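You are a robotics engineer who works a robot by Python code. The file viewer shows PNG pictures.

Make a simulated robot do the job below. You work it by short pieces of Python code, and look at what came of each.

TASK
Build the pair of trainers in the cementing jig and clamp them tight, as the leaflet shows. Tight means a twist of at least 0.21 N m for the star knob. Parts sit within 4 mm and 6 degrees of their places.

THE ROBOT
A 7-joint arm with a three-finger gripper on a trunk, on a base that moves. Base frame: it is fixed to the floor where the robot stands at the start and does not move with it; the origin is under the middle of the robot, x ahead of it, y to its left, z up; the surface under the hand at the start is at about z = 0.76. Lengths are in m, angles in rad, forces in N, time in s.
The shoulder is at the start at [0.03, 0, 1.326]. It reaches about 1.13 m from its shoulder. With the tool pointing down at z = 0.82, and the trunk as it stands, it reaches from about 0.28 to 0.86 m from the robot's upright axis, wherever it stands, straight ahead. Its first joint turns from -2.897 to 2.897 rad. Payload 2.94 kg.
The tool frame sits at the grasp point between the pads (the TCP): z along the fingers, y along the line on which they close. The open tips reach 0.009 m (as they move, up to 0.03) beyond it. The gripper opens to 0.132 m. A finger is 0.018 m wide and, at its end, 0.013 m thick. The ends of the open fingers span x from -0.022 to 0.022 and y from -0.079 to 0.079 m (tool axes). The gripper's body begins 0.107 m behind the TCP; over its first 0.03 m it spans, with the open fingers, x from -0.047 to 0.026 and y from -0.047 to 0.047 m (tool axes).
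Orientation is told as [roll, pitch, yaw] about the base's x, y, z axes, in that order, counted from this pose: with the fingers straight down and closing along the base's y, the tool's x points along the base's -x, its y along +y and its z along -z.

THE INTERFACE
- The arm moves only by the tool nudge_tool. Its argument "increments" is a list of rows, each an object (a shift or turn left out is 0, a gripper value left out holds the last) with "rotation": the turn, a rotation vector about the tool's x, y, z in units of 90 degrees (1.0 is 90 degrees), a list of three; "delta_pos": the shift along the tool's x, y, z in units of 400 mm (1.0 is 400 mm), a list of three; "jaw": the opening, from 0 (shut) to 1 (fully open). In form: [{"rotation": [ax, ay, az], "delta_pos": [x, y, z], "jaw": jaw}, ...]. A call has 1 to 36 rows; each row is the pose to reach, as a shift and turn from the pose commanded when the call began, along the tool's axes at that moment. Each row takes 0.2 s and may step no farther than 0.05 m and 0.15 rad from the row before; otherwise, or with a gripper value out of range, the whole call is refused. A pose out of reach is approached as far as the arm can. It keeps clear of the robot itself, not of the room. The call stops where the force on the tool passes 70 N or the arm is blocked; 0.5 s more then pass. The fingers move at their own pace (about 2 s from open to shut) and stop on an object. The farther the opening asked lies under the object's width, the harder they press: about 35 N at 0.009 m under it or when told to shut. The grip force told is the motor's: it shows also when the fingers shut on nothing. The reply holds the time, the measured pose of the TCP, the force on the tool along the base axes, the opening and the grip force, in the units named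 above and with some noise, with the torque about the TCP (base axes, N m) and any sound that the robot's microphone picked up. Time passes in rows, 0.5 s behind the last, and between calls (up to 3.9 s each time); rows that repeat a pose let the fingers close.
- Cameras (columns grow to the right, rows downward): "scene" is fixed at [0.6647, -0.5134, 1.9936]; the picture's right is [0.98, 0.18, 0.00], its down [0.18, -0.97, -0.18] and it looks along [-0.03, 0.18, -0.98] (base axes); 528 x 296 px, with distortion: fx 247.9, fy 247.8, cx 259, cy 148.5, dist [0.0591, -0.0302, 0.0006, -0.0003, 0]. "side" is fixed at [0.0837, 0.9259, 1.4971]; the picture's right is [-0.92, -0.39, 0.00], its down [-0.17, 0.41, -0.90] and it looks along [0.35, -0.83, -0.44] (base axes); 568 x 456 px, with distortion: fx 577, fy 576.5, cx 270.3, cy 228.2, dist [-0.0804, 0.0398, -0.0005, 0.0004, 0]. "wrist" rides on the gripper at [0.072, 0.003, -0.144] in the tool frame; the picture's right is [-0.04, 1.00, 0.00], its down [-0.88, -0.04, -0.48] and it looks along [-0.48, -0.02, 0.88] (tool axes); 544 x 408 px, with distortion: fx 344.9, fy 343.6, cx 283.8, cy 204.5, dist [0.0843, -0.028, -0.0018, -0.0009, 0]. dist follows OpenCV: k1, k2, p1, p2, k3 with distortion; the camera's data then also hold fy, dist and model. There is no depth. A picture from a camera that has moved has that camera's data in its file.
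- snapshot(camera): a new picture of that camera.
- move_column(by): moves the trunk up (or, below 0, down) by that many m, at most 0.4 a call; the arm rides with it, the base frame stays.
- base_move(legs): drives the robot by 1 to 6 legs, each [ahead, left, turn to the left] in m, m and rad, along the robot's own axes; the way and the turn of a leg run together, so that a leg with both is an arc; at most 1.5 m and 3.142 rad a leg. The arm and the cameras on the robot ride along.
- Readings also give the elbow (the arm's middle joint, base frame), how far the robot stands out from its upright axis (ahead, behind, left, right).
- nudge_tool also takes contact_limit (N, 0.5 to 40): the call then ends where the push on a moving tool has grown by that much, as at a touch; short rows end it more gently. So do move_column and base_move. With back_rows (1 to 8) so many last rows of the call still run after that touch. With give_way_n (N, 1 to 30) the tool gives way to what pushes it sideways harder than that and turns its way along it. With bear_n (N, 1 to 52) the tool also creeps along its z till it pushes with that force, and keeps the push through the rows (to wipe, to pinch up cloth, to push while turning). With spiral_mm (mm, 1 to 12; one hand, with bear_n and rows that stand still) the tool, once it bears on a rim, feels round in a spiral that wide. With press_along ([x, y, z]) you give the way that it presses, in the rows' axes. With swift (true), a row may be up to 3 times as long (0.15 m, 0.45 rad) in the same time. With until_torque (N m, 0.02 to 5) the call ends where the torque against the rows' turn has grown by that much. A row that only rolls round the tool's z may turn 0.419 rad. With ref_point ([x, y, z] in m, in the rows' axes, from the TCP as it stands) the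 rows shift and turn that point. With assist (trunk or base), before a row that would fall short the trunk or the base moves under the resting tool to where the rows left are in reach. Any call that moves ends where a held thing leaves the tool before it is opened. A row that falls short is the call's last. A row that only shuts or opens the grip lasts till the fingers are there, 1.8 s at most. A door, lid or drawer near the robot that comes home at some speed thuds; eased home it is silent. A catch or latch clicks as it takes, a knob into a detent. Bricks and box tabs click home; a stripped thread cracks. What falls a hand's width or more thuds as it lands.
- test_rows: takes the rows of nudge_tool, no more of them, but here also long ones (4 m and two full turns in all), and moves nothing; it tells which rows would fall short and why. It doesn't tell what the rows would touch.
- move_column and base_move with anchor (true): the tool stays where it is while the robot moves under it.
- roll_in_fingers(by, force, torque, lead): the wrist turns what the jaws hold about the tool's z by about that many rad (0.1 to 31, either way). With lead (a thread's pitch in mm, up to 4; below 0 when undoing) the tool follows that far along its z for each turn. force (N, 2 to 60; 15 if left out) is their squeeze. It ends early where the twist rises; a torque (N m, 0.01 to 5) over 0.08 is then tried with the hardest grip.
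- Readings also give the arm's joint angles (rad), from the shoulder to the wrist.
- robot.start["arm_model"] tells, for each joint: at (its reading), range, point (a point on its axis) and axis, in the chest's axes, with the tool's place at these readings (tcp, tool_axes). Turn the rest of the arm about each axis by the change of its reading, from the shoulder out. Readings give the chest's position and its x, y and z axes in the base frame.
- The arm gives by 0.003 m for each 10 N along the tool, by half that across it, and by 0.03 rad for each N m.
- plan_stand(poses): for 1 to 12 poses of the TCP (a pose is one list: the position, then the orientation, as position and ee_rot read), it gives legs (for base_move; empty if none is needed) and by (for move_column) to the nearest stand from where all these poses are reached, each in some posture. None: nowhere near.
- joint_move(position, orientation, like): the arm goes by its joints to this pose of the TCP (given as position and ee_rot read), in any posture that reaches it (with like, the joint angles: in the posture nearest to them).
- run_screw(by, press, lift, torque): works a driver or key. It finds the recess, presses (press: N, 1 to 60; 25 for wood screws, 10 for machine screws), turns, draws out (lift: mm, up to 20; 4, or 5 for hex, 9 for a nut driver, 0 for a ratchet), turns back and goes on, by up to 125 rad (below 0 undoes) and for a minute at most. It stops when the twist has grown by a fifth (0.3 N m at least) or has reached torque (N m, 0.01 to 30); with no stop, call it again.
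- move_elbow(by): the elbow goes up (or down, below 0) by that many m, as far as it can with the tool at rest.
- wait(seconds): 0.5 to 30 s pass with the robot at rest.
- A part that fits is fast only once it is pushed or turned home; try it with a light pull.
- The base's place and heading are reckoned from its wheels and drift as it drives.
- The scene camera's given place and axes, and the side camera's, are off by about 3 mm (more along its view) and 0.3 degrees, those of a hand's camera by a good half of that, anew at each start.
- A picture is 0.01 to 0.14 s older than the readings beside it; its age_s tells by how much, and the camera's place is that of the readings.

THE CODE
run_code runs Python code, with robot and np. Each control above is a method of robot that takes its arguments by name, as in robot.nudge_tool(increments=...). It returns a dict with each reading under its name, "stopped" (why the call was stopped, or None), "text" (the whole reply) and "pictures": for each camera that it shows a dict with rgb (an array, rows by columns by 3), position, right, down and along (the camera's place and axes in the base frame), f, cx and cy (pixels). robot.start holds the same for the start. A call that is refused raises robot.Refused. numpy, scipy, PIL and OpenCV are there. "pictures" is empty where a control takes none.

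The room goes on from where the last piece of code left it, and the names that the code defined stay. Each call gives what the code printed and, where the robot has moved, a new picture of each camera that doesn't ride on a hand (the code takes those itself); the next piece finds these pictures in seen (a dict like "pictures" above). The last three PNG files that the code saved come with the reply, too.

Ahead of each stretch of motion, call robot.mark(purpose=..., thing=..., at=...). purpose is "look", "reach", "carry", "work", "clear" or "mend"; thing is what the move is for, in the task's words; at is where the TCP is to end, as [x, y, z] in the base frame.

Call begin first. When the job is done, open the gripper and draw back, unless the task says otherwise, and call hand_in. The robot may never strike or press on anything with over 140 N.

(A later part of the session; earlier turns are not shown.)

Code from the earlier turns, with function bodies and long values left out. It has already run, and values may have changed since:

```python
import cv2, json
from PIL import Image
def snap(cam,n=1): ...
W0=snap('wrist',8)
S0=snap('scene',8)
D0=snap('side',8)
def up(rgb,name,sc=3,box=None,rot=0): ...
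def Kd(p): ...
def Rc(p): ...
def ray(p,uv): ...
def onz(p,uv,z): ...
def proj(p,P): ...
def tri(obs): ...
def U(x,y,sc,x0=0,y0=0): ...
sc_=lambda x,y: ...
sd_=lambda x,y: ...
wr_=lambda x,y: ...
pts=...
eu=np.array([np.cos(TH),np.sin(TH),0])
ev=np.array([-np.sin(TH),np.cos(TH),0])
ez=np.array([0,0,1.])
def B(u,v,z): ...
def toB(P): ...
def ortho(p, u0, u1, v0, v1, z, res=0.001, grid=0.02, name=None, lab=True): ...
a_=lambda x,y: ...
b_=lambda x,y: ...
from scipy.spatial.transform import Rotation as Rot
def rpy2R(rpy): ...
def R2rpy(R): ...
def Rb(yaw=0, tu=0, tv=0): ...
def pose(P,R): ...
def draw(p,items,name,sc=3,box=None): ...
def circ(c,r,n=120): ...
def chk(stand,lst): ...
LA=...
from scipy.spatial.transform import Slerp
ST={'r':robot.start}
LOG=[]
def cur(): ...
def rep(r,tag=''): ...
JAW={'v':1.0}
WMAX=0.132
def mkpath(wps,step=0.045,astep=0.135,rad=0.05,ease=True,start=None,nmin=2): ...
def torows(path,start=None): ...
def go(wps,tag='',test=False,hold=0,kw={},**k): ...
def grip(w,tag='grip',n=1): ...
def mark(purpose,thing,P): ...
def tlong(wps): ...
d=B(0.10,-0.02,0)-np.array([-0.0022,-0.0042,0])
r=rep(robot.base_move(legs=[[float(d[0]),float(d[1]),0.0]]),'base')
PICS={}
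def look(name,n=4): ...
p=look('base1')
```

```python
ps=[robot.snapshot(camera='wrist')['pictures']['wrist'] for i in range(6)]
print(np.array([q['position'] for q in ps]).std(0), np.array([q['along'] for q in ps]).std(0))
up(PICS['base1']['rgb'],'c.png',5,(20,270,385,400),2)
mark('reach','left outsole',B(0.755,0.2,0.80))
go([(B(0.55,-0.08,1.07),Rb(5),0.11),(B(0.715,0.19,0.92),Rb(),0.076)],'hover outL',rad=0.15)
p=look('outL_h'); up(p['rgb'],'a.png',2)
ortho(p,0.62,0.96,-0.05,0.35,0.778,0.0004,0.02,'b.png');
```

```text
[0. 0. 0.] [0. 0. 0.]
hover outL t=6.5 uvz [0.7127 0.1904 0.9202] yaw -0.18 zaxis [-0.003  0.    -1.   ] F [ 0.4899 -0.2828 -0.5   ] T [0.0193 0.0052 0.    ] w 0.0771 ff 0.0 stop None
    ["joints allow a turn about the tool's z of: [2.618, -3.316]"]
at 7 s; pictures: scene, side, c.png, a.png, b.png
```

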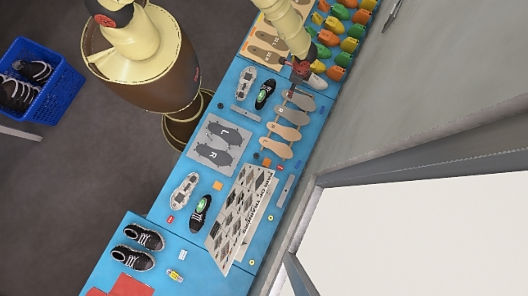

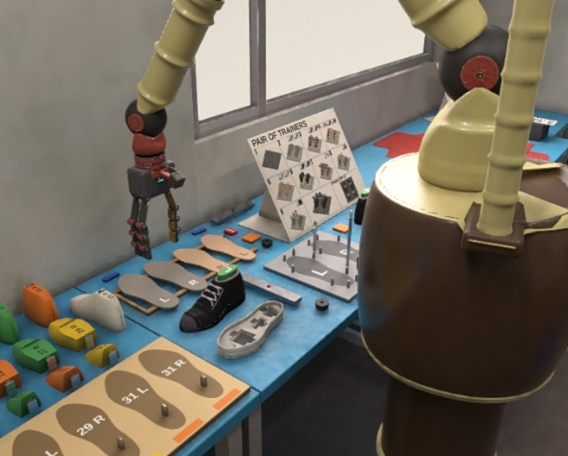

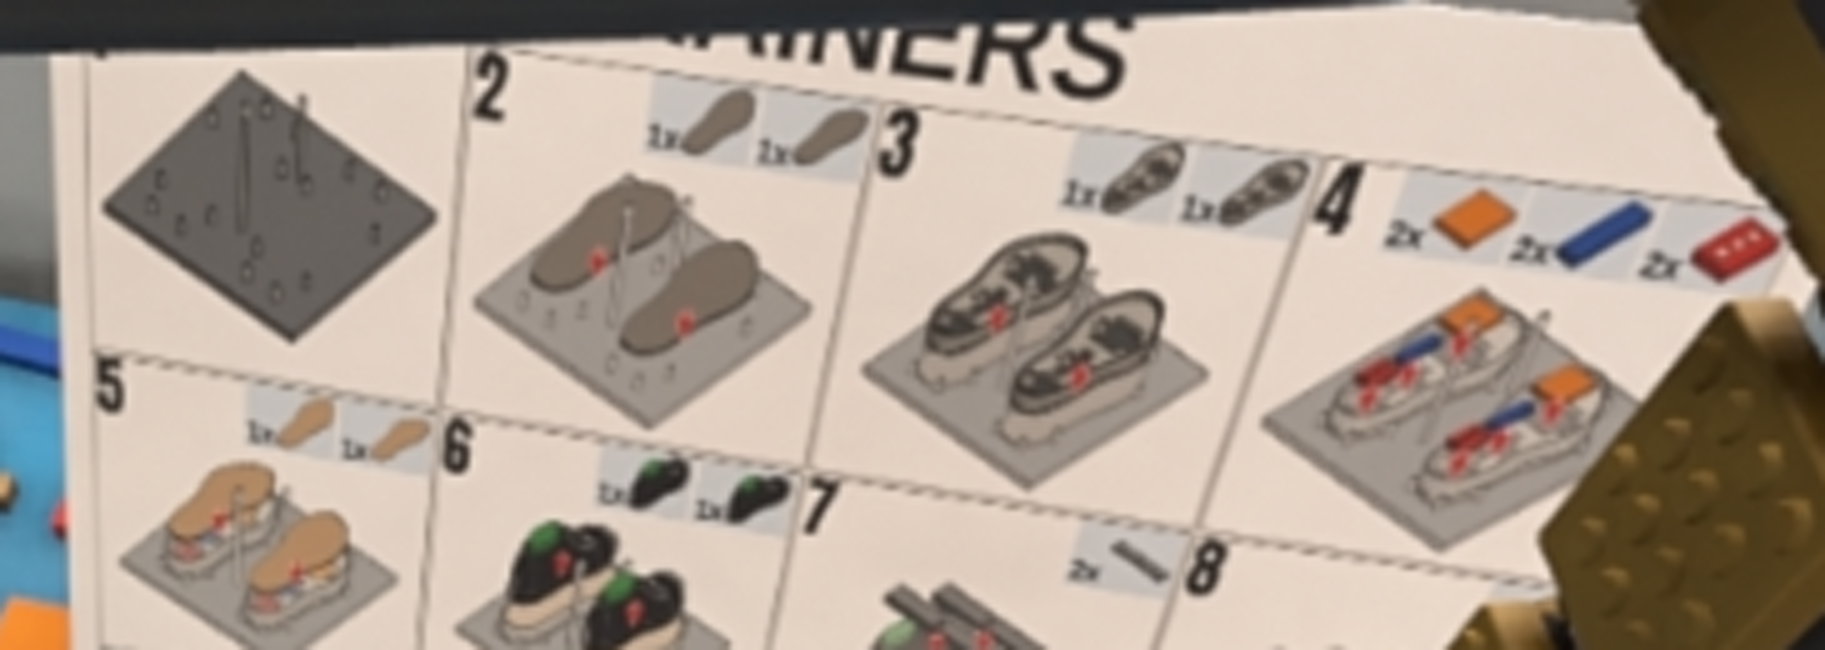

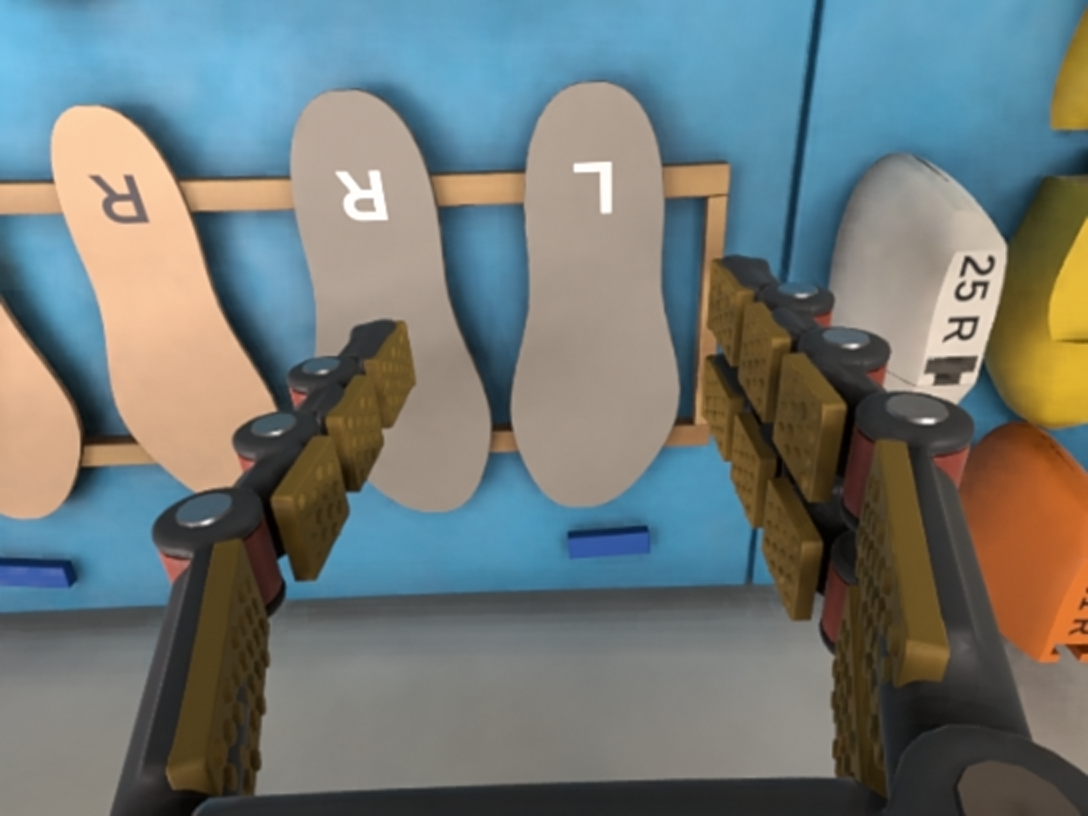

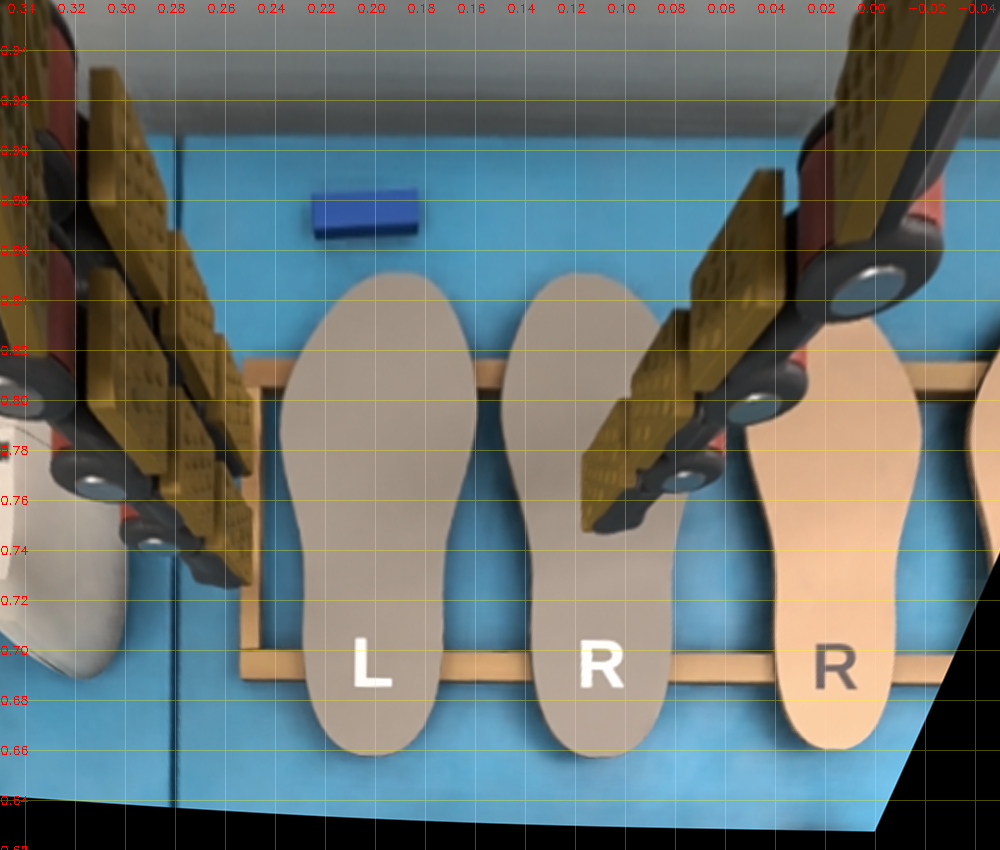

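```python
from scipy.optimize import least_squares
W0['tcp']=np.array(robot.start['position']); W0['R']=rpy2R(robot.start['ee_rot']); W0['w']=0.1318
PICS['W0']=W0; PICS['S0']=S0; PICS['D0']=D0
for k,p in PICS.items(): p['name']=k
EPOCH={'W0':0}
def patch(p,c,h,res):
    g=np.arange(-h,h+1e-9,res); Ug,Vg=np.meshgrid(-g,-g,indexing='ij')
    P=B(*c)+Ug[...,None]*eu+Vg[...,None]*ev
    uv=proj(p,P.reshape(-1,3)).reshape(len(g),len(g),2).astype(np.float32)
    return cv2.remap(p['rgb'],uv[...,0],uv[...,1],cv2.INTER_CUBIC)
def match(pa,pb,c,h,srch=0.016,res=0.0005,blur=1.2e-3):
    A=patch(pa,c,h,res).astype(np.float32); Bb=patch(pb,c,h+srch,res).astype(np.float32)
    A=cv2.GaussianBlur(A,(0,0),blur/res); Bb=cv2.GaussianBlur(Bb,(0,0),blur/res)
    m=cv2.matchTemplate(Bb,A,cv2.TM_CCOEFF_NORMED); i,j=np.unravel_index(m.argmax(),m.shape); sc=m[i,j]
    if not(0<i<m.shape[0]-1 and 0<j<m.shape[1]-1): return None,0
    di=0.5*(m[i-1,j]-m[i+1,j])/(m[i-1,j]-2*sc+m[i+1,j]); dj=0.5*(m[i,j-1]-m[i,j+1])/(m[i,j-1]-2*sc+m[i,j+1])
    c2=(c[0]-(i+di-(m.shape[0]-1)/2)*res,c[1]-(j+dj-(m.shape[1]-1)/2)*res,c[2])
    return proj(pb,B(*c2)),sc
OBS={}  # feature -> {pic:uv}
def addfeat(nm,c,h,pics,thr=0.75,**k):
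    ref=PICS[pics[0]]; o=OBS.setdefault(nm,{}); o[pics[0]]=proj(ref,B(*c)); out=[]
    for q in pics[1:]:
        uv,sc=match(ref,PICS[q],c,h,**k); out.append((q,round(float(sc),2)))
        if uv is not None and sc>thr: o[q]=uv
    print(nm,out)
addfeat('oL_let',(0.695,0.201,0.778),0.017,['outL_h','S0','D0'])
addfeat('oR_let',(0.695,0.109,0.778),0.017,['outL_h','S0','D0'])
addfeat('iR_let',(0.693,0.016,0.777),0.015,['outL_h','S0','W0'])
addfeat('iL_let',(0.693,-0.075,0.777),0.015,['W0','S0','D0'])
addfeat('oL_toe',(0.838,0.19,0.778),0.02,['outL_h','S0','D0'])
addfeat('oR_toe',(0.842,0.12,0.778),0.016,['outL_h','S0','D0'])
addfeat('iL_toe',(0.838,-0.085,0.777),0.018,['base1','S0','D0','W0'])
addfeat('iR_toe',(0.838,0.02,0.777),0.018,['base1','S0','D0','W0'])
addfeat('iR_heel',(0.668,0.016,0.777),0.016,['outL_h','S0','W0'])
addfeat('jR_let',(0.492,-0.245,0.772),0.021,['base1','S0','W0'])
addfeat('jL_let',(0.49,-0.122,0.772),0.021,['D0','S0'])
addfeat('or1',(0.579,-0.372,0.77),0.028,['base1','S0','W0'])
addfeat('red1',(0.451,-0.602,0.772),0.024,['base1','S0','W0'])
addfeat('blue1',(0.885,0.204,0.768),0.026,['outL_h','S0','D0'])
addfeat('jnR',(0.371,-0.308,0.772),0.015,['base1','S0','W0','D0'])
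addfeat('jfR',(0.618,-0.31,0.772),0.014,['base1','S0','W0'])
addfeat('jnL',(0.368,-0.06,0.772),0.015,['W0','S0'])
addfeat('rackNL',(0.695,0.248,0.775),0.014,['outL_h','S0','D0'])
for k in ['jig_farL','knob1','knob2','upperR','upperL','leafTL','leafTR','barhole1','barhole2','red2','rodfar','rodnear']:
    OBS[k]={p['name']:np.array(uv) for p,uv in pts[k]}
OBS['knob2']['base1']=np.array(wr_(785,494)); OBS['rodnear']['base1']=np.array(wr_(997,289)); OBS['upperR']['base1']=np.array(wr_(421,323))
OBS['blue2e']={'outL_h':np.array(wr_(71,587))}
del OBS['blue2e']
def corr(p,x):
    # x: dict of corrections
    q=dict(p); nm=p['name']; R=Rc(p); pos=np.array(p['position'],float)
    key='S' if nm[0]=='S' and 'tcp' not in p else 'D' if 'tcp' not in p else 'W'
    d=x[key]; pos=pos+d[:3]@R; R=Rot.from_rotvec(d[3:]).as_matrix()@R
    if key=='W':
        if nm in x:
            e=x[nm]; Q=Rot.from_rotvec(e[3:]).as_matrix(); pos=p['tcp']+Q@(pos-p['tcp'])+e[:3]; R=R@Q.T
        ep=EPOCH.get(nm,1)
        if ep!=1:
            e=x['E%d'%ep]; Q=Rot.from_rotvec([0,0,e[2]]).as_matrix(); pos=Q@pos+[e[0],e[1],0]; R=R@Q.T
    q['position']=pos; q['right'],q['down'],q['along']=R; return q
def BA(verbose=True,extra=None):
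    feats=[k for k,o in OBS.items() if len(o)>=2]
    used=sorted({n for k in feats for n in OBS[k]})
    blocks={'W':np.r_[[0.0015,0.0015,0.0025],[0.003]*3],'S':np.r_[[0.003,0.003,0.005],[0.005]*3],'D':np.r_[[0.003,0.003,0.005],[0.005]*3]}
    for ep in set(EPOCH.values())-{1}: blocks['E%d'%ep]=np.array([0.01,0.01,0.01])
    for n in used:
        if 'tcp' in PICS[n]: blocks[n]=np.r_[[0.0003]*3,[0.001]*3]
    sig=np.concatenate(list(blocks.values())); nb=len(sig)
    X0=np.array([tri([(PICS[n],uv) for n,uv in OBS[k].items()])[0] for k in feats])
    idx={n:([i for i,k in enumerate(feats) if n in OBS[k]]) for n in used}
    tgt={n:np.array([OBS[feats[i]][n] for i in idx[n]]) for n in used}
    def unpack(z):
        x={};i=0
        for k,s_ in blocks.items(): x[k]=z[i:i+len(s_)]*s_; i+=len(s_)
        return x,X0+z[nb:].reshape(-1,3)*0.001
    def f(z):
        x,X=unpack(z); r=[z[:nb]]
        for n in used:
            e=(np.atleast_2d(proj(corr(PICS[n],x),X[idx[n]]))-tgt[n]).ravel()/0.35
            r.append(np.sign(e)*np.sqrt(2*(np.sqrt(1+e*e)-1)))
        if extra: r.append(extra(dict(zip(feats,X))))
        return np.concatenate(r)
    so=least_squares(f,np.zeros(nb+X0.size),diff_step=None,x_scale=1.0,max_nfev=60)
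    x,X=unpack(so.x); C=np.linalg.inv(so.jac.T@so.jac); sd=np.sqrt(np.diag(C))
    if verbose:
        for k in blocks:
            if k in 'WSD' or k[0]=='E': print(k,x[k])
        print('sdW',sd[:6]*sig[:6])
        for i,k in enumerate(feats):
            print(k,toB(X[i]),'sd',sd[nb+3*i:nb+3*i+3].round(1),{n:round(float(np.linalg.norm(proj(corr(PICS[n],x),X[i])-uv)),1) for n,uv in OBS[k].items()})
    return x,dict(zip(feats,X))
CX,FX=BA()
```

```text
oL_let [('S0', 0.9), ('D0', 0.94)]
oR_let [('S0', 0.91), ('D0', 0.92)]
iR_let [('S0', 0.82), ('W0', 0.97)]
iL_let [('S0', 0.91), ('D0', 0.9)]
oL_toe [('S0', 0.87), ('D0', 0.91)]
oR_toe [('S0', 0.91), ('D0', 0.96)]
iL_toe [('S0', 0.99), ('D0', 0.96), ('W0', 1.0)]
iR_toe [('S0', 0.97), ('D0', 0.98), ('W0', 1.0)]
iR_heel [('S0', 0.9), ('W0', 0.78)]
jR_let [('S0', 0.96), ('W0', 1.0)]
jL_let [('S0', 0.96)]
or1 [('S0', 0.9), ('W0', 0.99)]
red1 [('S0', 0.83), ('W0', 0.95)]
blue1 [('S0', 0.67), ('D0', 0.86)]
jnR [('S0', 0.92), ('W0', 0.97), ('D0', 0.83)]
jfR [('S0', 0.92), ('W0', 0.99)]
jnL [('S0', 0.84)]
rackNL [('S0', 0.77), ('D0', 0.55)]
W [ 0.0006  0.0005 -0.0003 -0.0007 -0.003   0.0017]
S [ 0.0005 -0.0005  0.0045 -0.0005 -0.0045 -0.0016]
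D [ 0.002  -0.0002  0.001   0.0019 -0.0003  0.0015]
E0 [ 0.0025 -0.0018  0.0008]
sdW [0.0014 0.0014 0.0021 0.0021 0.0022 0.0018]
oL_let [0.6958 0.2024 0.7759] sd [1.6 1.6 2.4] {'outL_h': 0.1, 'S0': 0.2, 'D0': 0.2}
oR_let [0.696  0.1096 0.776 ] sd [1.6 1.7 2.5] {'outL_h': 0.1, 'S0': 0.1, 'D0': 0.2}
iR_let [0.6944 0.0152 0.7738] sd [1.7 1.8 2.3] {'outL_h': 0.1, 'S0': 0.1, 'W0': 0.2}
iL_let [ 0.6974 -0.0704  0.7738] sd [1.8 1.8 2.5] {'W0': 0.1, 'S0': 0.2, 'D0': 0.0}
oL_toe [0.8413 0.1917 0.7737] sd [1.8 1.6 2.7] {'outL_h': 0.1, 'S0': 0.2, 'D0': 0.4}
oR_toe [0.8445 0.1209 0.7751] sd [1.8 1.8 2.8] {'outL_h': 0.1, 'S0': 0.0, 'D0': 0.4}
iL_toe [ 0.8419 -0.078   0.7724] sd [1.8 1.8 2.6] {'base1': 0.1, 'S0': 0.2, 'D0': 0.1, 'W0': 0.2}
iR_toe [0.8416 0.0282 0.7726] sd [1.8 1.8 2.6] {'base1': 0.1, 'S0': 0.1, 'D0': 0.1, 'W0': 0.0}
iR_heel [0.6691 0.0152 0.774 ] sd [1.7 1.8 2.2] {'outL_h': 0.0, 'S0': 0.1, 'W0': 0.1}
jR_let [ 0.4906 -0.2438  0.775 ] sd [2.  1.9 3.3] {'base1': 0.0, 'S0': 0.1, 'W0': 0.0}
jL_let [ 0.4845 -0.1184  0.7731] sd [1.9 2.4 2.6] {'D0': 0.1, 'S0': 0.2}
or1 [ 0.578  -0.3699  0.7715] sd [2.1 1.8 3.4] {'base1': 0.1, 'S0': 0.1, 'W0': 0.1}
red1 [ 0.4514 -0.6009  0.7709] sd [2.  2.3 4. ] {'base1': 0.2, 'S0': 0.4, 'W0': 0.1}
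blue1 [0.8889 0.206  0.7639] sd [2.1 1.7 2.9] {'outL_h': 0.0, 'D0': 0.0}
jnR [ 0.3702 -0.3069  0.7741] sd [1.8 1.8 2.5] {'base1': 0.2, 'S0': 0.4, 'W0': 0.1, 'D0': 0.2}
jfR [ 0.6174 -0.3074  0.7722] sd [2.2 1.8 3.3] {'base1': 0.1, 'S0': 0.0, 'W0': 0.1}
jnL [ 0.369  -0.0605  0.775 ] sd [2.  2.5 3.5] {'W0': 0.0, 'S0': 0.1}
rackNL [0.6965 0.2508 0.7679] sd [2.  1.7 6.3] {'outL_h': 0.0, 'S0': 0.1}
jig_farL [ 0.6174 -0.0569  0.7726] sd [1.8 1.9 2.6] {'S0': 0.4, 'D0': 1.0, 'W0': 0.8}
knob1 [ 0.4069 -0.003   0.779 ] sd [1.8 2.  2.2] {'S0': 0.3, 'D0': 0.5, 'W0': 0.4}
knob2 [ 0.6838 -0.1572  0.7773] sd [1.9 1.8 2.6] {'S0': 0.1, 'D0': 1.0, 'W0': 0.2, 'base1': 0.2}
upperR [ 0.5637 -0.473   0.8524] sd [1.8 1.7 2.7] {'S0': 0.2, 'D0': 0.0, 'W0': 0.3, 'base1': 0.3}
upperL [0.5845 0.1106 0.8518] sd [1.8 2.1 2.4] {'S0': 0.1, 'D0': 0.1}
leafTL [ 0.7949 -0.2121  1.0253] sd [1.9 2.  2.5] {'S0': 0.4, 'D0': 0.2}
leafTR [ 0.7931 -0.6324  1.0262] sd [2.  2.3 3.2] {'S0': 0.3, 'D0': 0.2}
barhole1 [0.5423 0.0175 0.778 ] sd [1.9 2.3 2.5] {'S0': 0.0, 'D0': 0.0}
barhole2 [ 0.8857 -0.2501  0.7772] sd [2.1 2.3 3. ] {'S0': 0.2, 'D0': 0.1}
red2 [ 0.816  -0.1591  0.7682] sd [2.  2.3 2.9] {'S0': 0.1, 'D0': 0.1}
rodfar [ 0.5507 -0.1827  0.8662] sd [1.7 1.7 2.3] {'D0': 0.1, 'W0': 0.1}
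rodnear [ 0.4512 -0.1804  0.9256] sd [1.6 1.8 2.2] {'S0': 1.1, 'D0': 0.4, 'base1': 0.1}
at 7 s; pictures: none, as the robot has not moved
```

```python
def toolcam(p):
    q=dict(corr(p,{'W':CX['W']})) if p['name'] not in EPOCH else dict(corr({**p,'name':'x'},{'W':CX['W']}))
    R=p['R']; q['position']=R.T@(q['position']-p['tcp'])
    for k in('right','down','along'): q[k]=R.T@q[k]
    return q
for n in PICS:
    if 'tcp' in PICS[n]:
        q=toolcam(PICS[n]); print(n,q['position'],q['along'],q['right'])
def onplane(q,uv,ax,val):
    r=ray(q,uv)[0]; o=q['position']; return o+r*(val-o[ax])/r[ax]
for n,cs in [('W0',[((270,353),.009,-1),((286,420),-.009,-1),((853,278),.022,1),((841,352),.004,1),((832,385),-.004,1),((826,447),-.022,1)]),
             ('outL_h',[((404,321),.009,-1),((415,382),-.009,-1),((713,258),.022,1),((707,325),.004,1),((705,357),-.004,1),((703,415),-.022,1)])]:
    q=toolcam(PICS[n])
    for uv,x,s_ in cs: print(n,onplane(q,wr_(*uv),0,x),onplane(q,wr_(*uv),1,s_*PICS[n]['w']/2))
up(PICS['outL_h']['rgb'],'a.png',8,(130,110,440,260))
up(seen['side']['rgb'],'b.png',8,(105,90,205,270))
```

```text
base1 [ 0.0705  0.0023 -0.1429] [-0.4741 -0.0174  0.8803] [-0.0413  0.9991 -0.0025]
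outL_h [ 0.0714  0.0037 -0.143 ] [-0.4759 -0.0174  0.8793] [-0.0384  0.9993 -0.0009]
W0 [ 0.071   0.0027 -0.1434] [-0.4761 -0.0171  0.8792] [-0.0403  0.9992 -0.0024]
W0 [ 0.009  -0.0673  0.0032] [ 0.0103 -0.0659  0.0002]
W0 [-0.009  -0.0683  0.004 ] [-0.0063 -0.0659 -0.001 ]
W0 [0.022  0.062  0.0014] [0.0188 0.0659 0.0109]
W0 [0.004  0.0628 0.003 ] [0.0006 0.0659 0.0105]
W0 [-0.004   0.0617  0.0022] [-0.0093  0.0659  0.0126]
W0 [-0.022   0.0633  0.0037] [-0.026   0.0659  0.0101]
outL_h [ 0.009  -0.0401  0.0225] [ 0.0112 -0.0386  0.0166]
outL_h [-0.009  -0.0403  0.024 ] [-0.0059 -0.0386  0.0175]
outL_h [0.022  0.0373 0.0234] [0.0202 0.0386 0.0294]
outL_h [0.004  0.0373 0.0249] [0.0014 0.0386 0.0313]
outL_h [-0.004   0.0368  0.0226] [-0.0079  0.0386  0.0312]
outL_h [-0.022   0.0375  0.0237] [-0.0249  0.0386  0.0289]
at 7 s; pictures: b.png
```

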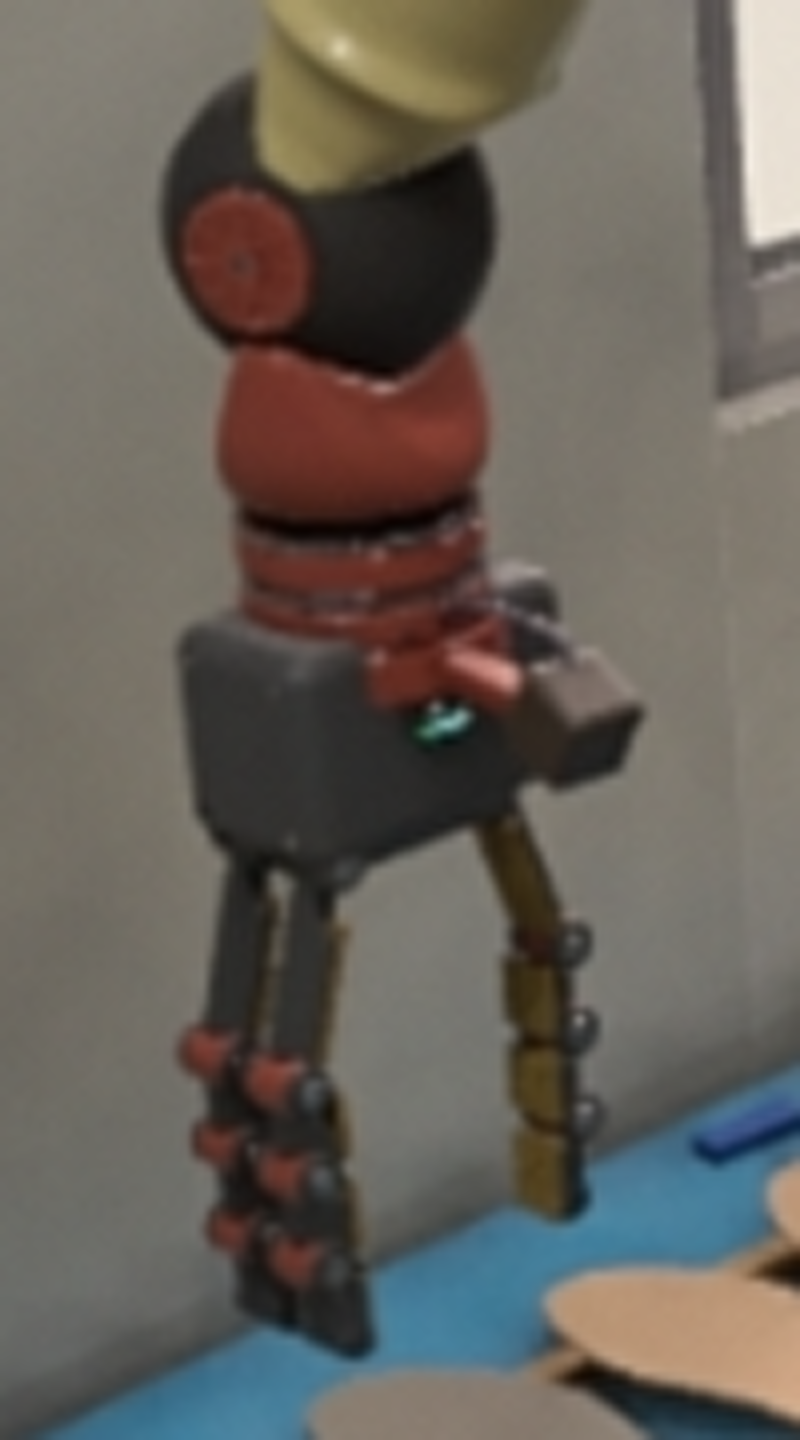

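```python
from scipy.ndimage import map_coordinates, gaussian_filter1d
from scipy.interpolate import splprep, splev
def C(n): return corr(PICS[n],CX) if isinstance(n,str) else corr(n,CX)
def samp(p,P):
    uv=proj(p,P.reshape(-1,3)).reshape(-1,2); im=p['rgb'].astype(np.float32)
    o=np.stack([map_coordinates(im[...,c],[uv[:,1],uv[:,0]],order=1,cval=np.nan) for c in range(3)],-1)
    return o.reshape(P.shape[:-1]+(3,))
def normals(M):
    t=np.roll(M,-1,0)-np.roll(M,1,0); n=np.c_[t[:,1],-t[:,0]]; n/=np.linalg.norm(n,axis=1,keepdims=True)
    area=np.sum(M[:,0]*np.roll(M[:,1],-1)-M[:,1]*np.roll(M[:,0],-1))
    return n*np.sign(area)
def resamp(M,n,s=0):
    tck,_=splprep(np.r_[M,M[:1]].T,s=s,per=True); d=np.array(splev(np.linspace(0,1,2000),tck)).T
    L=np.r_[0,np.cumsum(np.linalg.norm(np.diff(d,axis=0),axis=1))]; t=np.linspace(0,L[-1],n,endpoint=False)
    return np.c_[np.interp(t,L,d[:,0]),np.interp(t,L,d[:,1])]
def uvz(M,z): return M[...,0:1]*eu+M[...,1:2]*ev+np.asarray(z)[...,None]*ez
def edges(p,P,N,rng=0.004,res=0.0002,sig=0.0005,mode=None):
    s=np.arange(-rng,rng+1e-9,res); S=samp(p,P[:,None,:]+s[None,:,None]*N[:,None,:])
    bad=np.isnan(S).any((1,2)); S=np.nan_to_num(S)
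    g=gaussian_filter1d(S,sig/res,axis=1,order=1,mode='nearest')/res*0.001
    G=np.linalg.norm(g,axis=2) if mode is None else np.clip(g@np.array(mode,float),0,None)
    i=G[:,1:-1].argmax(1)+1; k=np.arange(len(P)); a,b,c=G[k,i-1],G[k,i],G[k,i+1]
    d=s[i]+res*np.clip(0.5*(a-c)/(a-2*b+c-1e-9),-1,1); b=b*(~bad)*(i>1)*(i<len(s)-2)
    return d,b
def trace(p,M,z,n=120,it=2,sm=0.00025,**k):
    for i in range(it):
        M=resamp(M,n); N=normals(M); d,b=edges(p,uvz(M,z),uvz(N,0),**k); ok=b>3
        M=resamp((M+N*d[:,None])[ok],n,s=ok.sum()*sm**2)
    return M
o=lambda x,y:(0.96-y*0.0004,0.35-x*0.0004)
M=np.array([o(*a) for a in [(372,756),(330,742),(308,700),(303,640),(303,570),(292,510),(281,440),(287,385),(315,325),(355,286),(402,272),(440,290),(468,340),(477,405),(468,470),(450,530),(443,590),(443,660),(435,715),(410,747)]])
ML=trace(C('outL_h'),M,0.7755,rng=0.003)
def rot2(a): a=np.radians(a); return np.array([[np.cos(a),-np.sin(a)],[np.sin(a),np.cos(a)]])
c0=(ML.max(0)+ML.min(0))/2; print(c0,ML.max(0)-ML.min(0))
MOD={'L':ML-c0}; MOD['R']=(MOD['L']*[1,-1])[::-1]
def place(M,q): return M@rot2(q[2]).T+q[:2]
def fit(p,M,q,z,rngs=(0.005,0.003,0.0015),mask=None,thr=4,scale=False,N0=None,verbose=True,frame=None,**k):
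    q=np.array(list(q)+([0.0] if scale and len(q)==3 else []),float); N0=normals(M) if N0 is None else N0
    f=(lambda X,z:uvz(X,z)) if frame is None else frame
    for rng in rngs:
        for rep_ in range(2):
            Mm=M+(N0*q[3] if scale is True else M*q[3] if scale else 0)
            X=place(Mm,q); N=N0@rot2(q[2]).T; P=f(X,z); N3=f(X+N,z)-P
            d,b=edges(p,P,N3,rng=rng,**k); ok=b>thr
            if mask is not None: ok&=mask(p,P,Mm)
            rr=X-q[:2]; A=np.c_[N,(-rr[:,1]*N[:,0]+rr[:,0]*N[:,1])*np.pi/180]
            if scale: A=np.c_[A,np.ones(len(A)) if scale is True else (M*N0).sum(1)]
            w=ok*1.0; dq=np.zeros(A.shape[1])
            for j in range(8):
                dq=np.linalg.lstsq(A*w[:,None],d*w,rcond=None)[0]; e=d-A@dq; w=ok/np.sqrt(1+(e/max(0.0003,rng/8))**2)**1.5
            q+=dq
    inl=ok&(abs(e)<0.0007)
    if verbose: print('  fit',q,'n',ok.sum(),'inl',inl.sum(),'rms %.2f'%(1000*np.sqrt(np.mean(e[inl]**2))))
    return q
def ortho2(p,box,z,name,polys=(),res=None,grid=0.02):
    u0,u1,v0,v1=box; res=res or max(u1-u0,v1-v0)/1100
    im=ortho(p,u0,u1,v0,v1,z,res,grid)
    for X in polys:
        for a in X: cv2.circle(im,(int(round((v1-a[1])/res)),int(round((u1-a[0])/res))),1,(255,0,255),-1)
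    if name: Image.fromarray(im).save(name)
    return im
Q={}
Q['outL']=fit(C('outL_h'),MOD['L'],[*c0,0],0.7755)
Q['outR']=fit(C('outL_h'),MOD['R'],[0.754,0.111,0],0.7755,scale=True)
Q['jigR']=fit(C('base1'),MOD['R'],[0.494,-0.245,0],0.773,scale=True)
fit(C('W0'),MOD['R'],[0.494,-0.245,0],0.773,scale=True)
Q['jigL']=fit(C('D0'),MOD['L'],[0.494,-0.122,0],0.773,scale=True,sig=0.001)
fit(C('S0'),MOD['L'],[0.494,-0.122,0],0.773,scale=True,sig=0.0015)
fit(C('S0'),MOD['R'],[0.494,-0.245,0],0.773,scale=True,sig=0.0015)
ortho2(C('outL_h'),(0.64,0.92,0.0,0.28),0.7755,'a.png',[place(MOD['L'],Q['outL']),place(MOD['R'],Q['outR'])])
ortho2(C('base1'),(0.36,0.63,-0.32,-0.05),0.773,'b.png',[place(MOD['L'],Q['jigL']),place(MOD['R'],Q['jigR'])])
for x in np.arange(-0.06,0.061,0.01):
    m=MOD['L']; l=m[m[:,1]>0]; r_=m[m[:,1]<0]; l=l[np.argsort(l[:,0])]; r_=r_[np.argsort(r_[:,0])]
    print('%.2f'%x,'%.4f %.4f'%(np.interp(x,*l.T),np.interp(x,*r_.T)))
m=MOD['L']; cr=m[:,0]*np.roll(m[:,1],-1)-m[:,1]*np.roll(m[:,0],-1); print('centroid',((m+np.roll(m,-1,0))*cr[:,None]).sum(0)/(3*cr.sum()))
```

```text
[0.756  0.2007] [0.1959 0.0796]
  fit [0.756  0.2006 0.0058] n 120 inl 120 rms 0.23
  fit [ 0.7555  0.1111 -0.6731  0.    ] n 118 inl 108 rms 0.27
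  fit [ 0.4939 -0.2425 -0.9655 -0.0001] n 120 inl 116 rms 0.29
  fit [ 0.4943 -0.2426 -0.8517 -0.0001] n 119 inl 114 rms 0.28
  fit [ 0.4946 -0.1207 -0.0724 -0.0003] n 115 inl 112 rms 0.17
  fit [ 0.494  -0.1211 -0.0806 -0.    ] n 109 inl 109 rms 0.14
  fit [ 0.4924 -0.2423 -0.6434  0.0001] n 113 inl 113 rms 0.12
-0.06 0.0293 -0.0260
-0.05 0.0297 -0.0264
-0.04 0.0298 -0.0264
-0.03 0.0299 -0.0265
-0.02 0.0303 -0.0271
-0.01 0.0312 -0.0284
0.00 0.0328 -0.0304
0.01 0.0354 -0.0333
0.02 0.0381 -0.0364
0.03 0.0397 -0.0388
0.04 0.0393 -0.0398
0.05 0.0372 -0.0394
0.06 0.0335 -0.0380
centroid [0.0049 0.    ]
at 7 s; pictures: a.png, b.png
```

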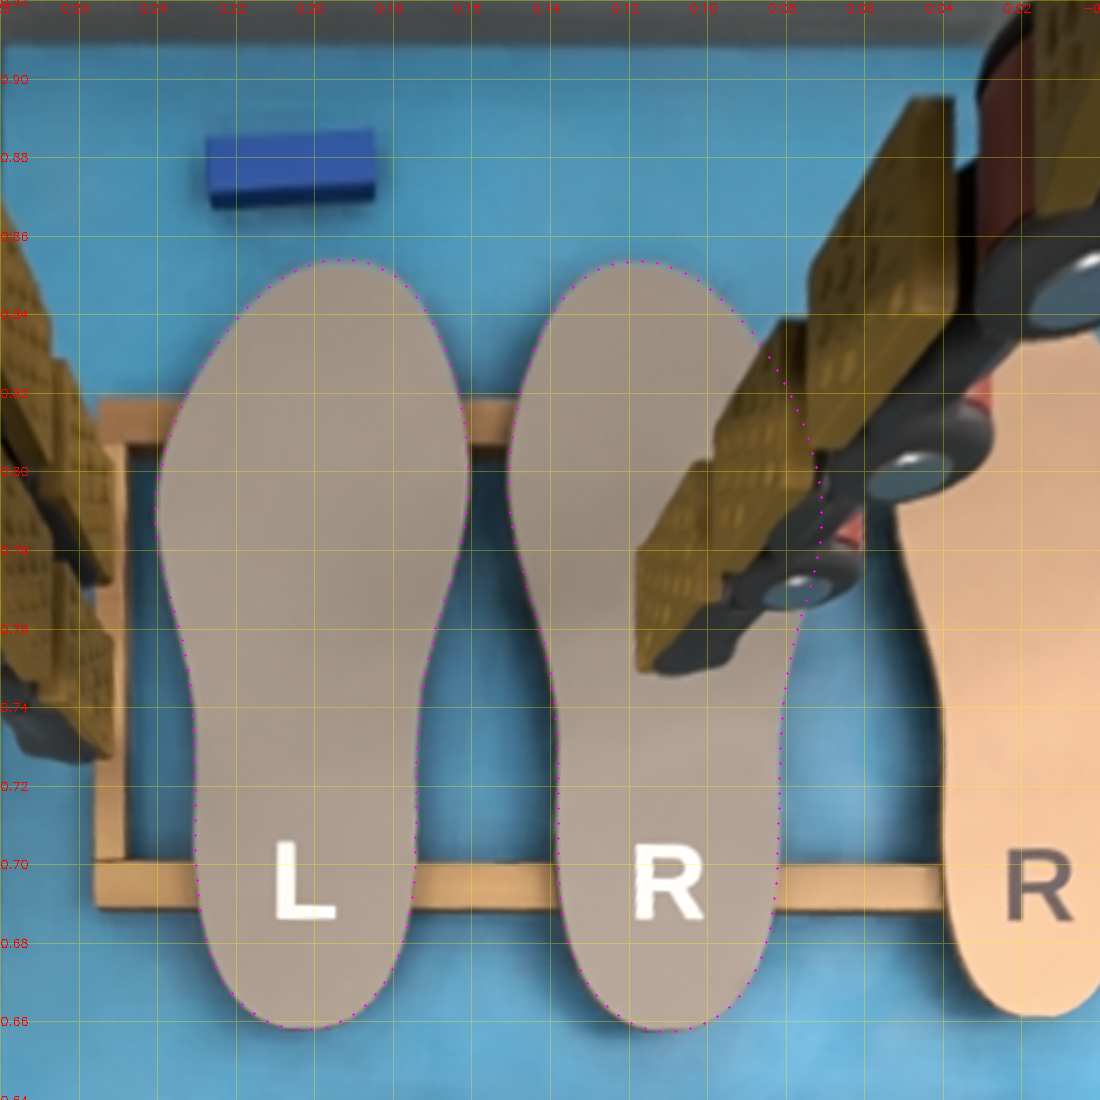

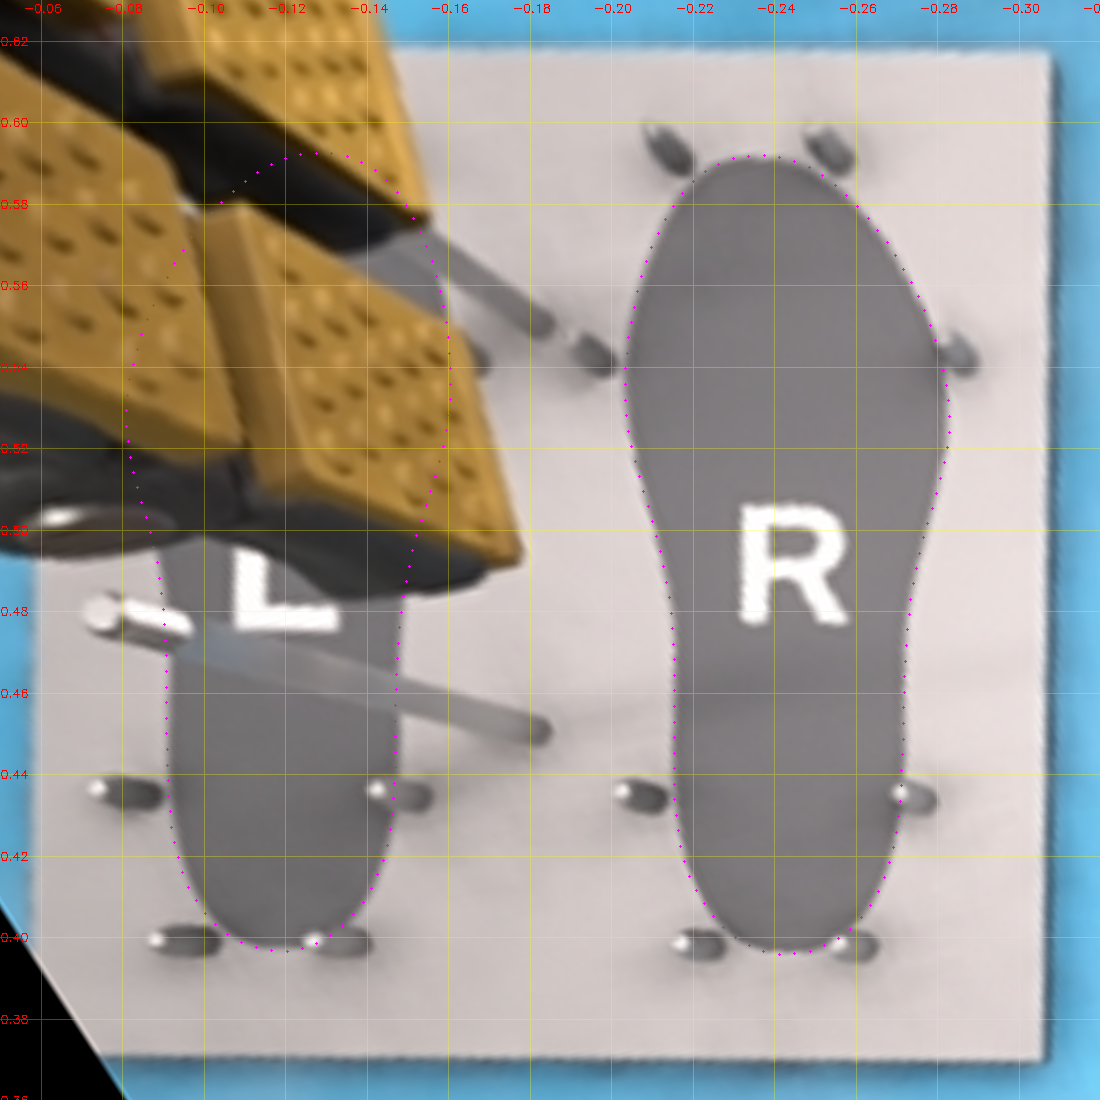

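```python
def zoom(p,box,sc,name,gam=0.7,marks=()):
    x0,y0,x1,y1=box; im=cv2.resize(p['rgb'][y0:y1,x0:x1],None,fx=sc,fy=sc,interpolation=cv2.INTER_CUBIC)
    im=(255*(im/255.)**gam).astype(np.uint8)
    for x in range((x0//10+1)*10,x1,10):
        X=int((x-x0+0.5)*sc); cv2.line(im,(X,0),(X,8),(255,0,0),1); cv2.putText(im,str(x),(X-12,20),0,0.4,(255,0,0),1)
    for y in range((y0//10+1)*10,y1,10):
        Y=int((y-y0+0.5)*sc); cv2.line(im,(0,Y),(8,Y),(255,0,0),1); cv2.putText(im,str(y),(10,Y+4),0,0.4,(255,0,0),1)
    for a in marks: cv2.circle(im,(int((a[0]-x0+0.5)*sc),int((a[1]-y0+0.5)*sc)),2,(255,0,255),-1)
    if name: Image.fromarray(im).save(name)
    return im
a=zoom(PICS['outL_h'],(160,150,225,230),10,None); b=zoom(PICS['outL_h'],(335,120,400,240),10,None)
Image.fromarray(np.hstack([np.vstack([a,np.zeros((400,650,3),np.uint8)]),b])).save('a.png')
a=zoom(PICS['base1'],(90,165,155,245),10,None); b=zoom(PICS['base1'],(400,130,465,250),10,None)
Image.fromarray(np.hstack([np.vstack([a,np.zeros((400,650,3),np.uint8)]),b])).save('b.png')
```

```text
at 7 s; pictures: a.png, b.png
```

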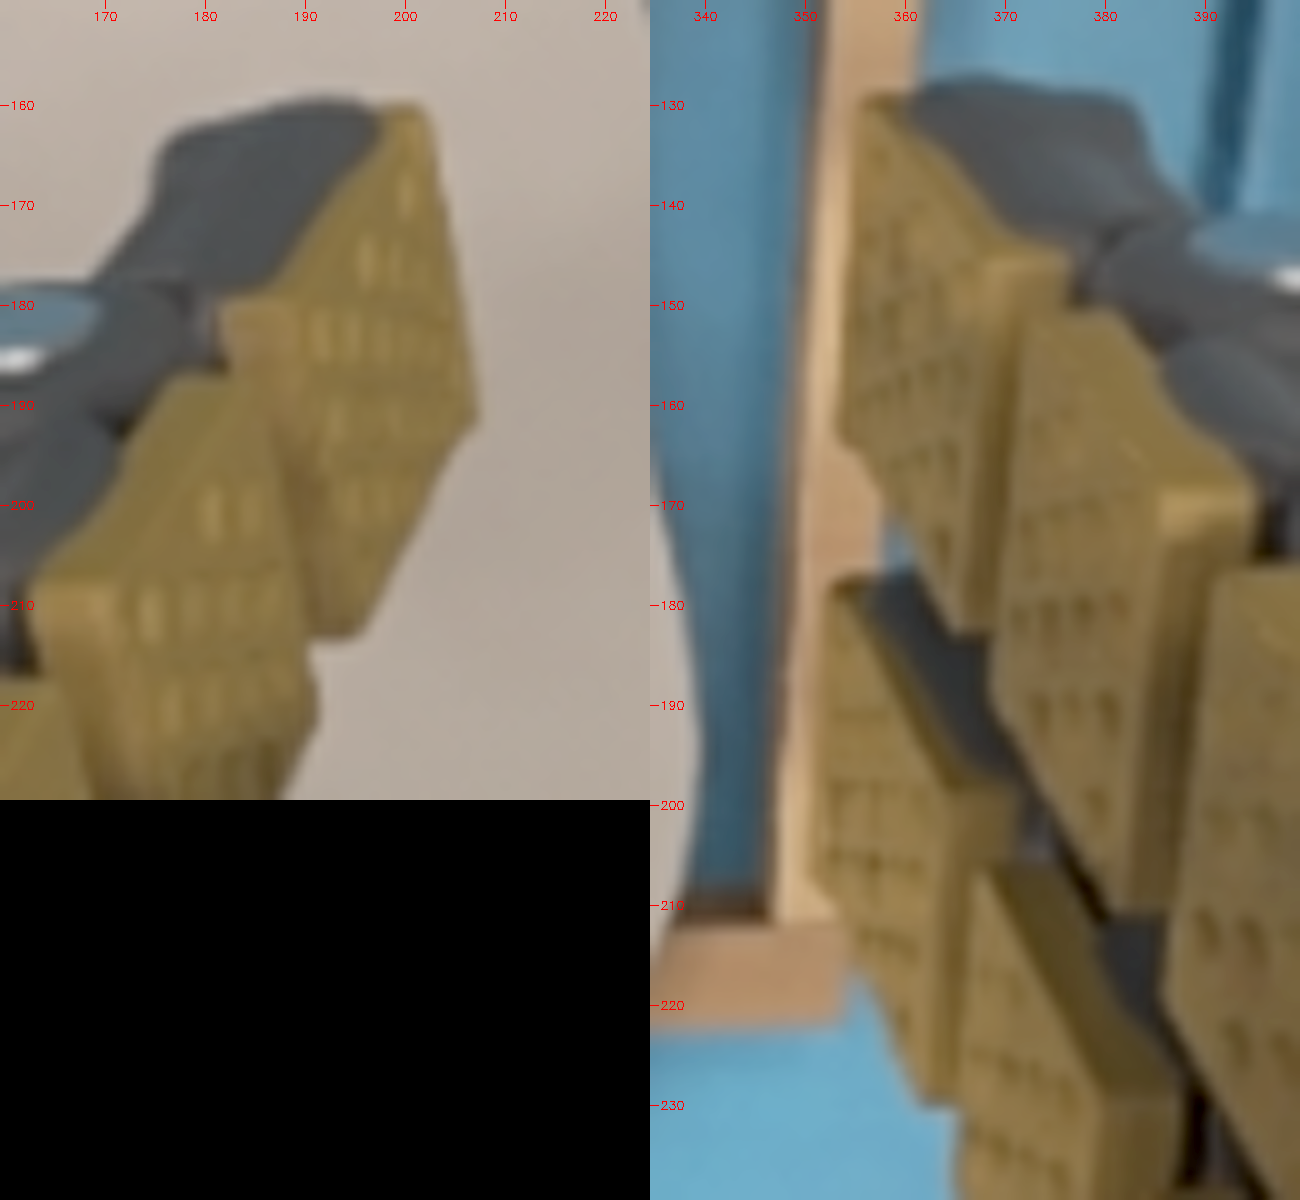

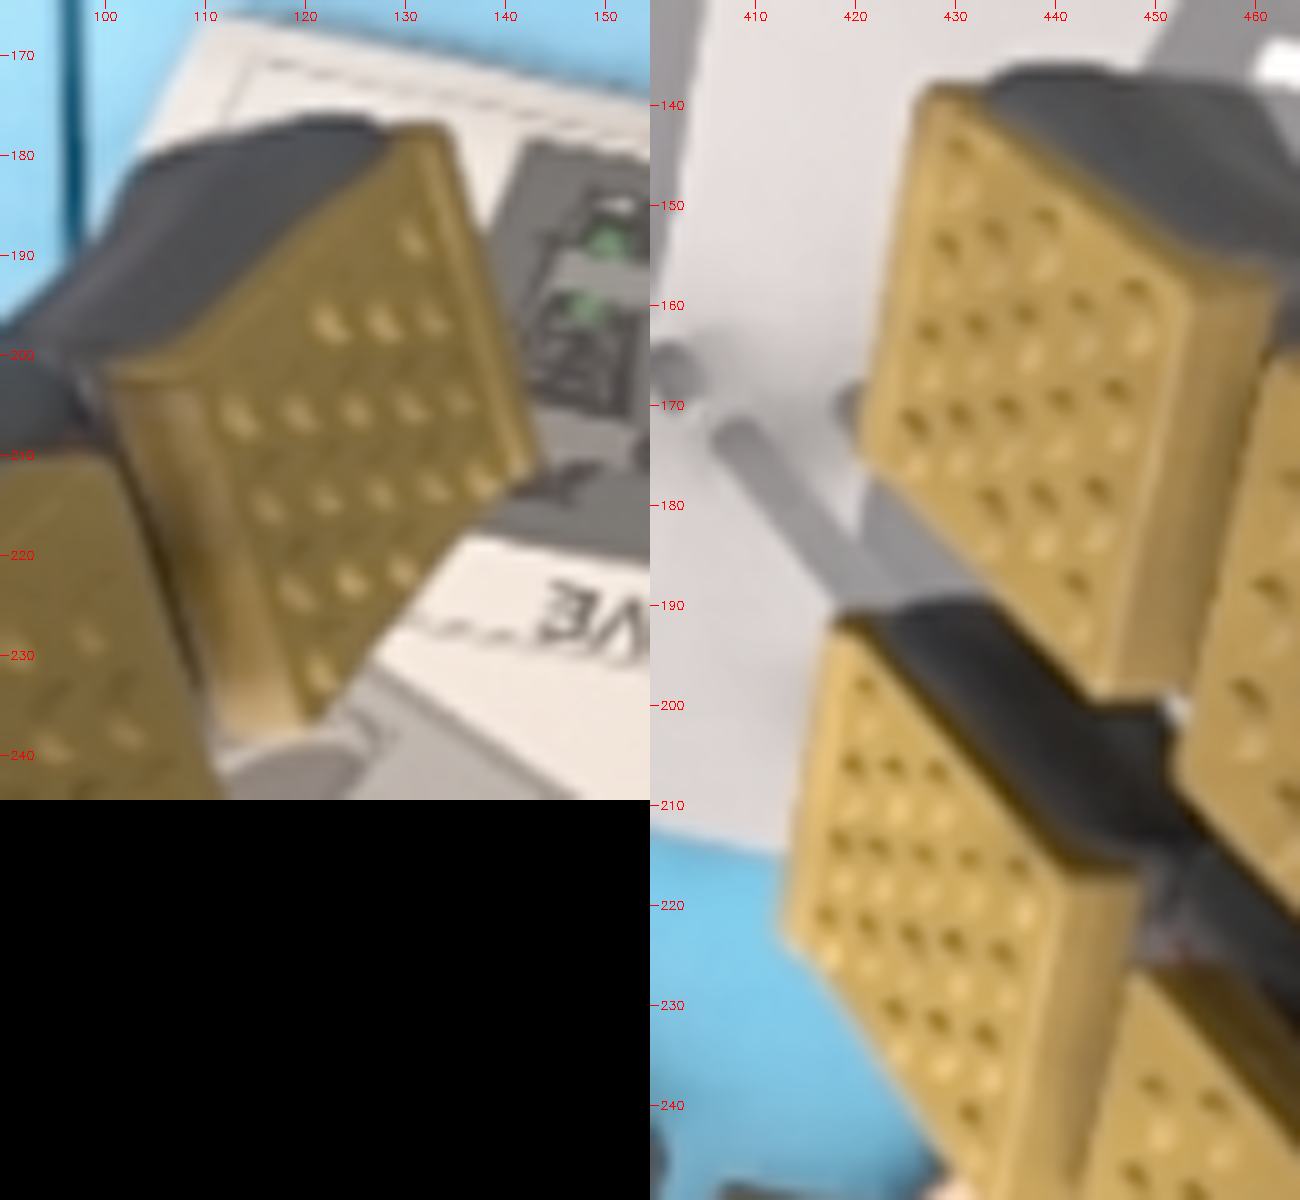

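```python
def handeye():
    Ps=[];Rs=[]
    for n,p in PICS.items():
        if 'tcp' in p: Ps.append(p['R'].T@(np.array(p['position'])-p['tcp'])); Rs.append(Rc(p)@p['R'])
    return np.mean(Ps,0),Rot.from_matrix(np.array(Rs)).mean().as_matrix(),np.std(Ps,0)
HE=handeye(); print(HE)
def tcam(d):
    R=HE[1]; q={k:PICS['base1'][k] for k in('f','fy','cx','cy','dist')}
    q['position']=HE[0]+d[:3]@R; R=Rot.from_rotvec(d[3:]).as_matrix()@R; q['right'],q['down'],q['along']=R; return q
TIPS=[(0.0771,[(202.3,160),(207.4,191.5),(355.7,129),(353.2,164),(352.6,177.5),(350.4,208)]),
      (0.1318,[(134,177),(144,211.5),(426.3,138.2),(420.3,176),(417.7,190.6),(412.2,223.5)])]
def tipP(w,z,hw=0.009,sp=0.013,dl=0):
    h=w/2+dl; return np.array([[hw,-h,z],[-hw,-h,z],[sp+hw,h,z],[sp-hw,h,z],[-sp+hw,h,z],[-sp-hw,h,z]])
sg=np.r_[[0.0015,0.0015,0.0025],[0.003]*3]
def f(z):
    q=tcam(z[:6]*sg); r=[z[:6],[z[9]/0.0005,z[10]/0.001,(z[8]-0.009)/0.001]]
    for i,(w,uv) in enumerate(TIPS): r.append(((proj(q,tipP(w,z[6+i],z[8],0.013+z[9],z[10]))-uv)/0.4).ravel())
    return np.concatenate(r)
so=least_squares(f,np.r_[np.zeros(6),0.025,0.006,0.009,0,0],x_scale=np.r_[np.ones(6),[0.001]*5])
print(so.x[:6]*sg,so.x[6:],so.fun.round(1)); print(np.sqrt(np.diag(np.linalg.inv(so.jac.T@so.jac)))*np.r_[sg,np.ones(5)])
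```

```text
(array([ 0.0713,  0.0023, -0.1426]), array([[-0.0429,  0.9991, -0.0001],
       [-0.8785, -0.0378, -0.4763],
       [-0.4758, -0.0203,  0.8793]]), array([0.0004, 0.0006, 0.0002]))
[ 0.0029 -0.0006 -0.0009 -0.     -0.0029 -0.0004] [ 0.0244  0.0056  0.0091 -0.      0.0003] [ 1.9 -0.4 -0.4 -0.  -1.  -0.1 -0.1  0.3  0.1 -0.3  0.5  0.5  1.4 -0.6  0.1  0.2 -0.2 -0.4 -0.3  0.6 -1.1  0.6 -0.3 -0.6 -0.9  0.6 -0.6 -0.6  0.6
 -0.1  0.8  0.4  0.2]
[0.0005 0.001  0.0019 0.0028 0.0027 0.001  0.0023 0.0022 0.0001 0.0001 0.0003]
at 7 s; pictures: none, as the robot has not moved
```

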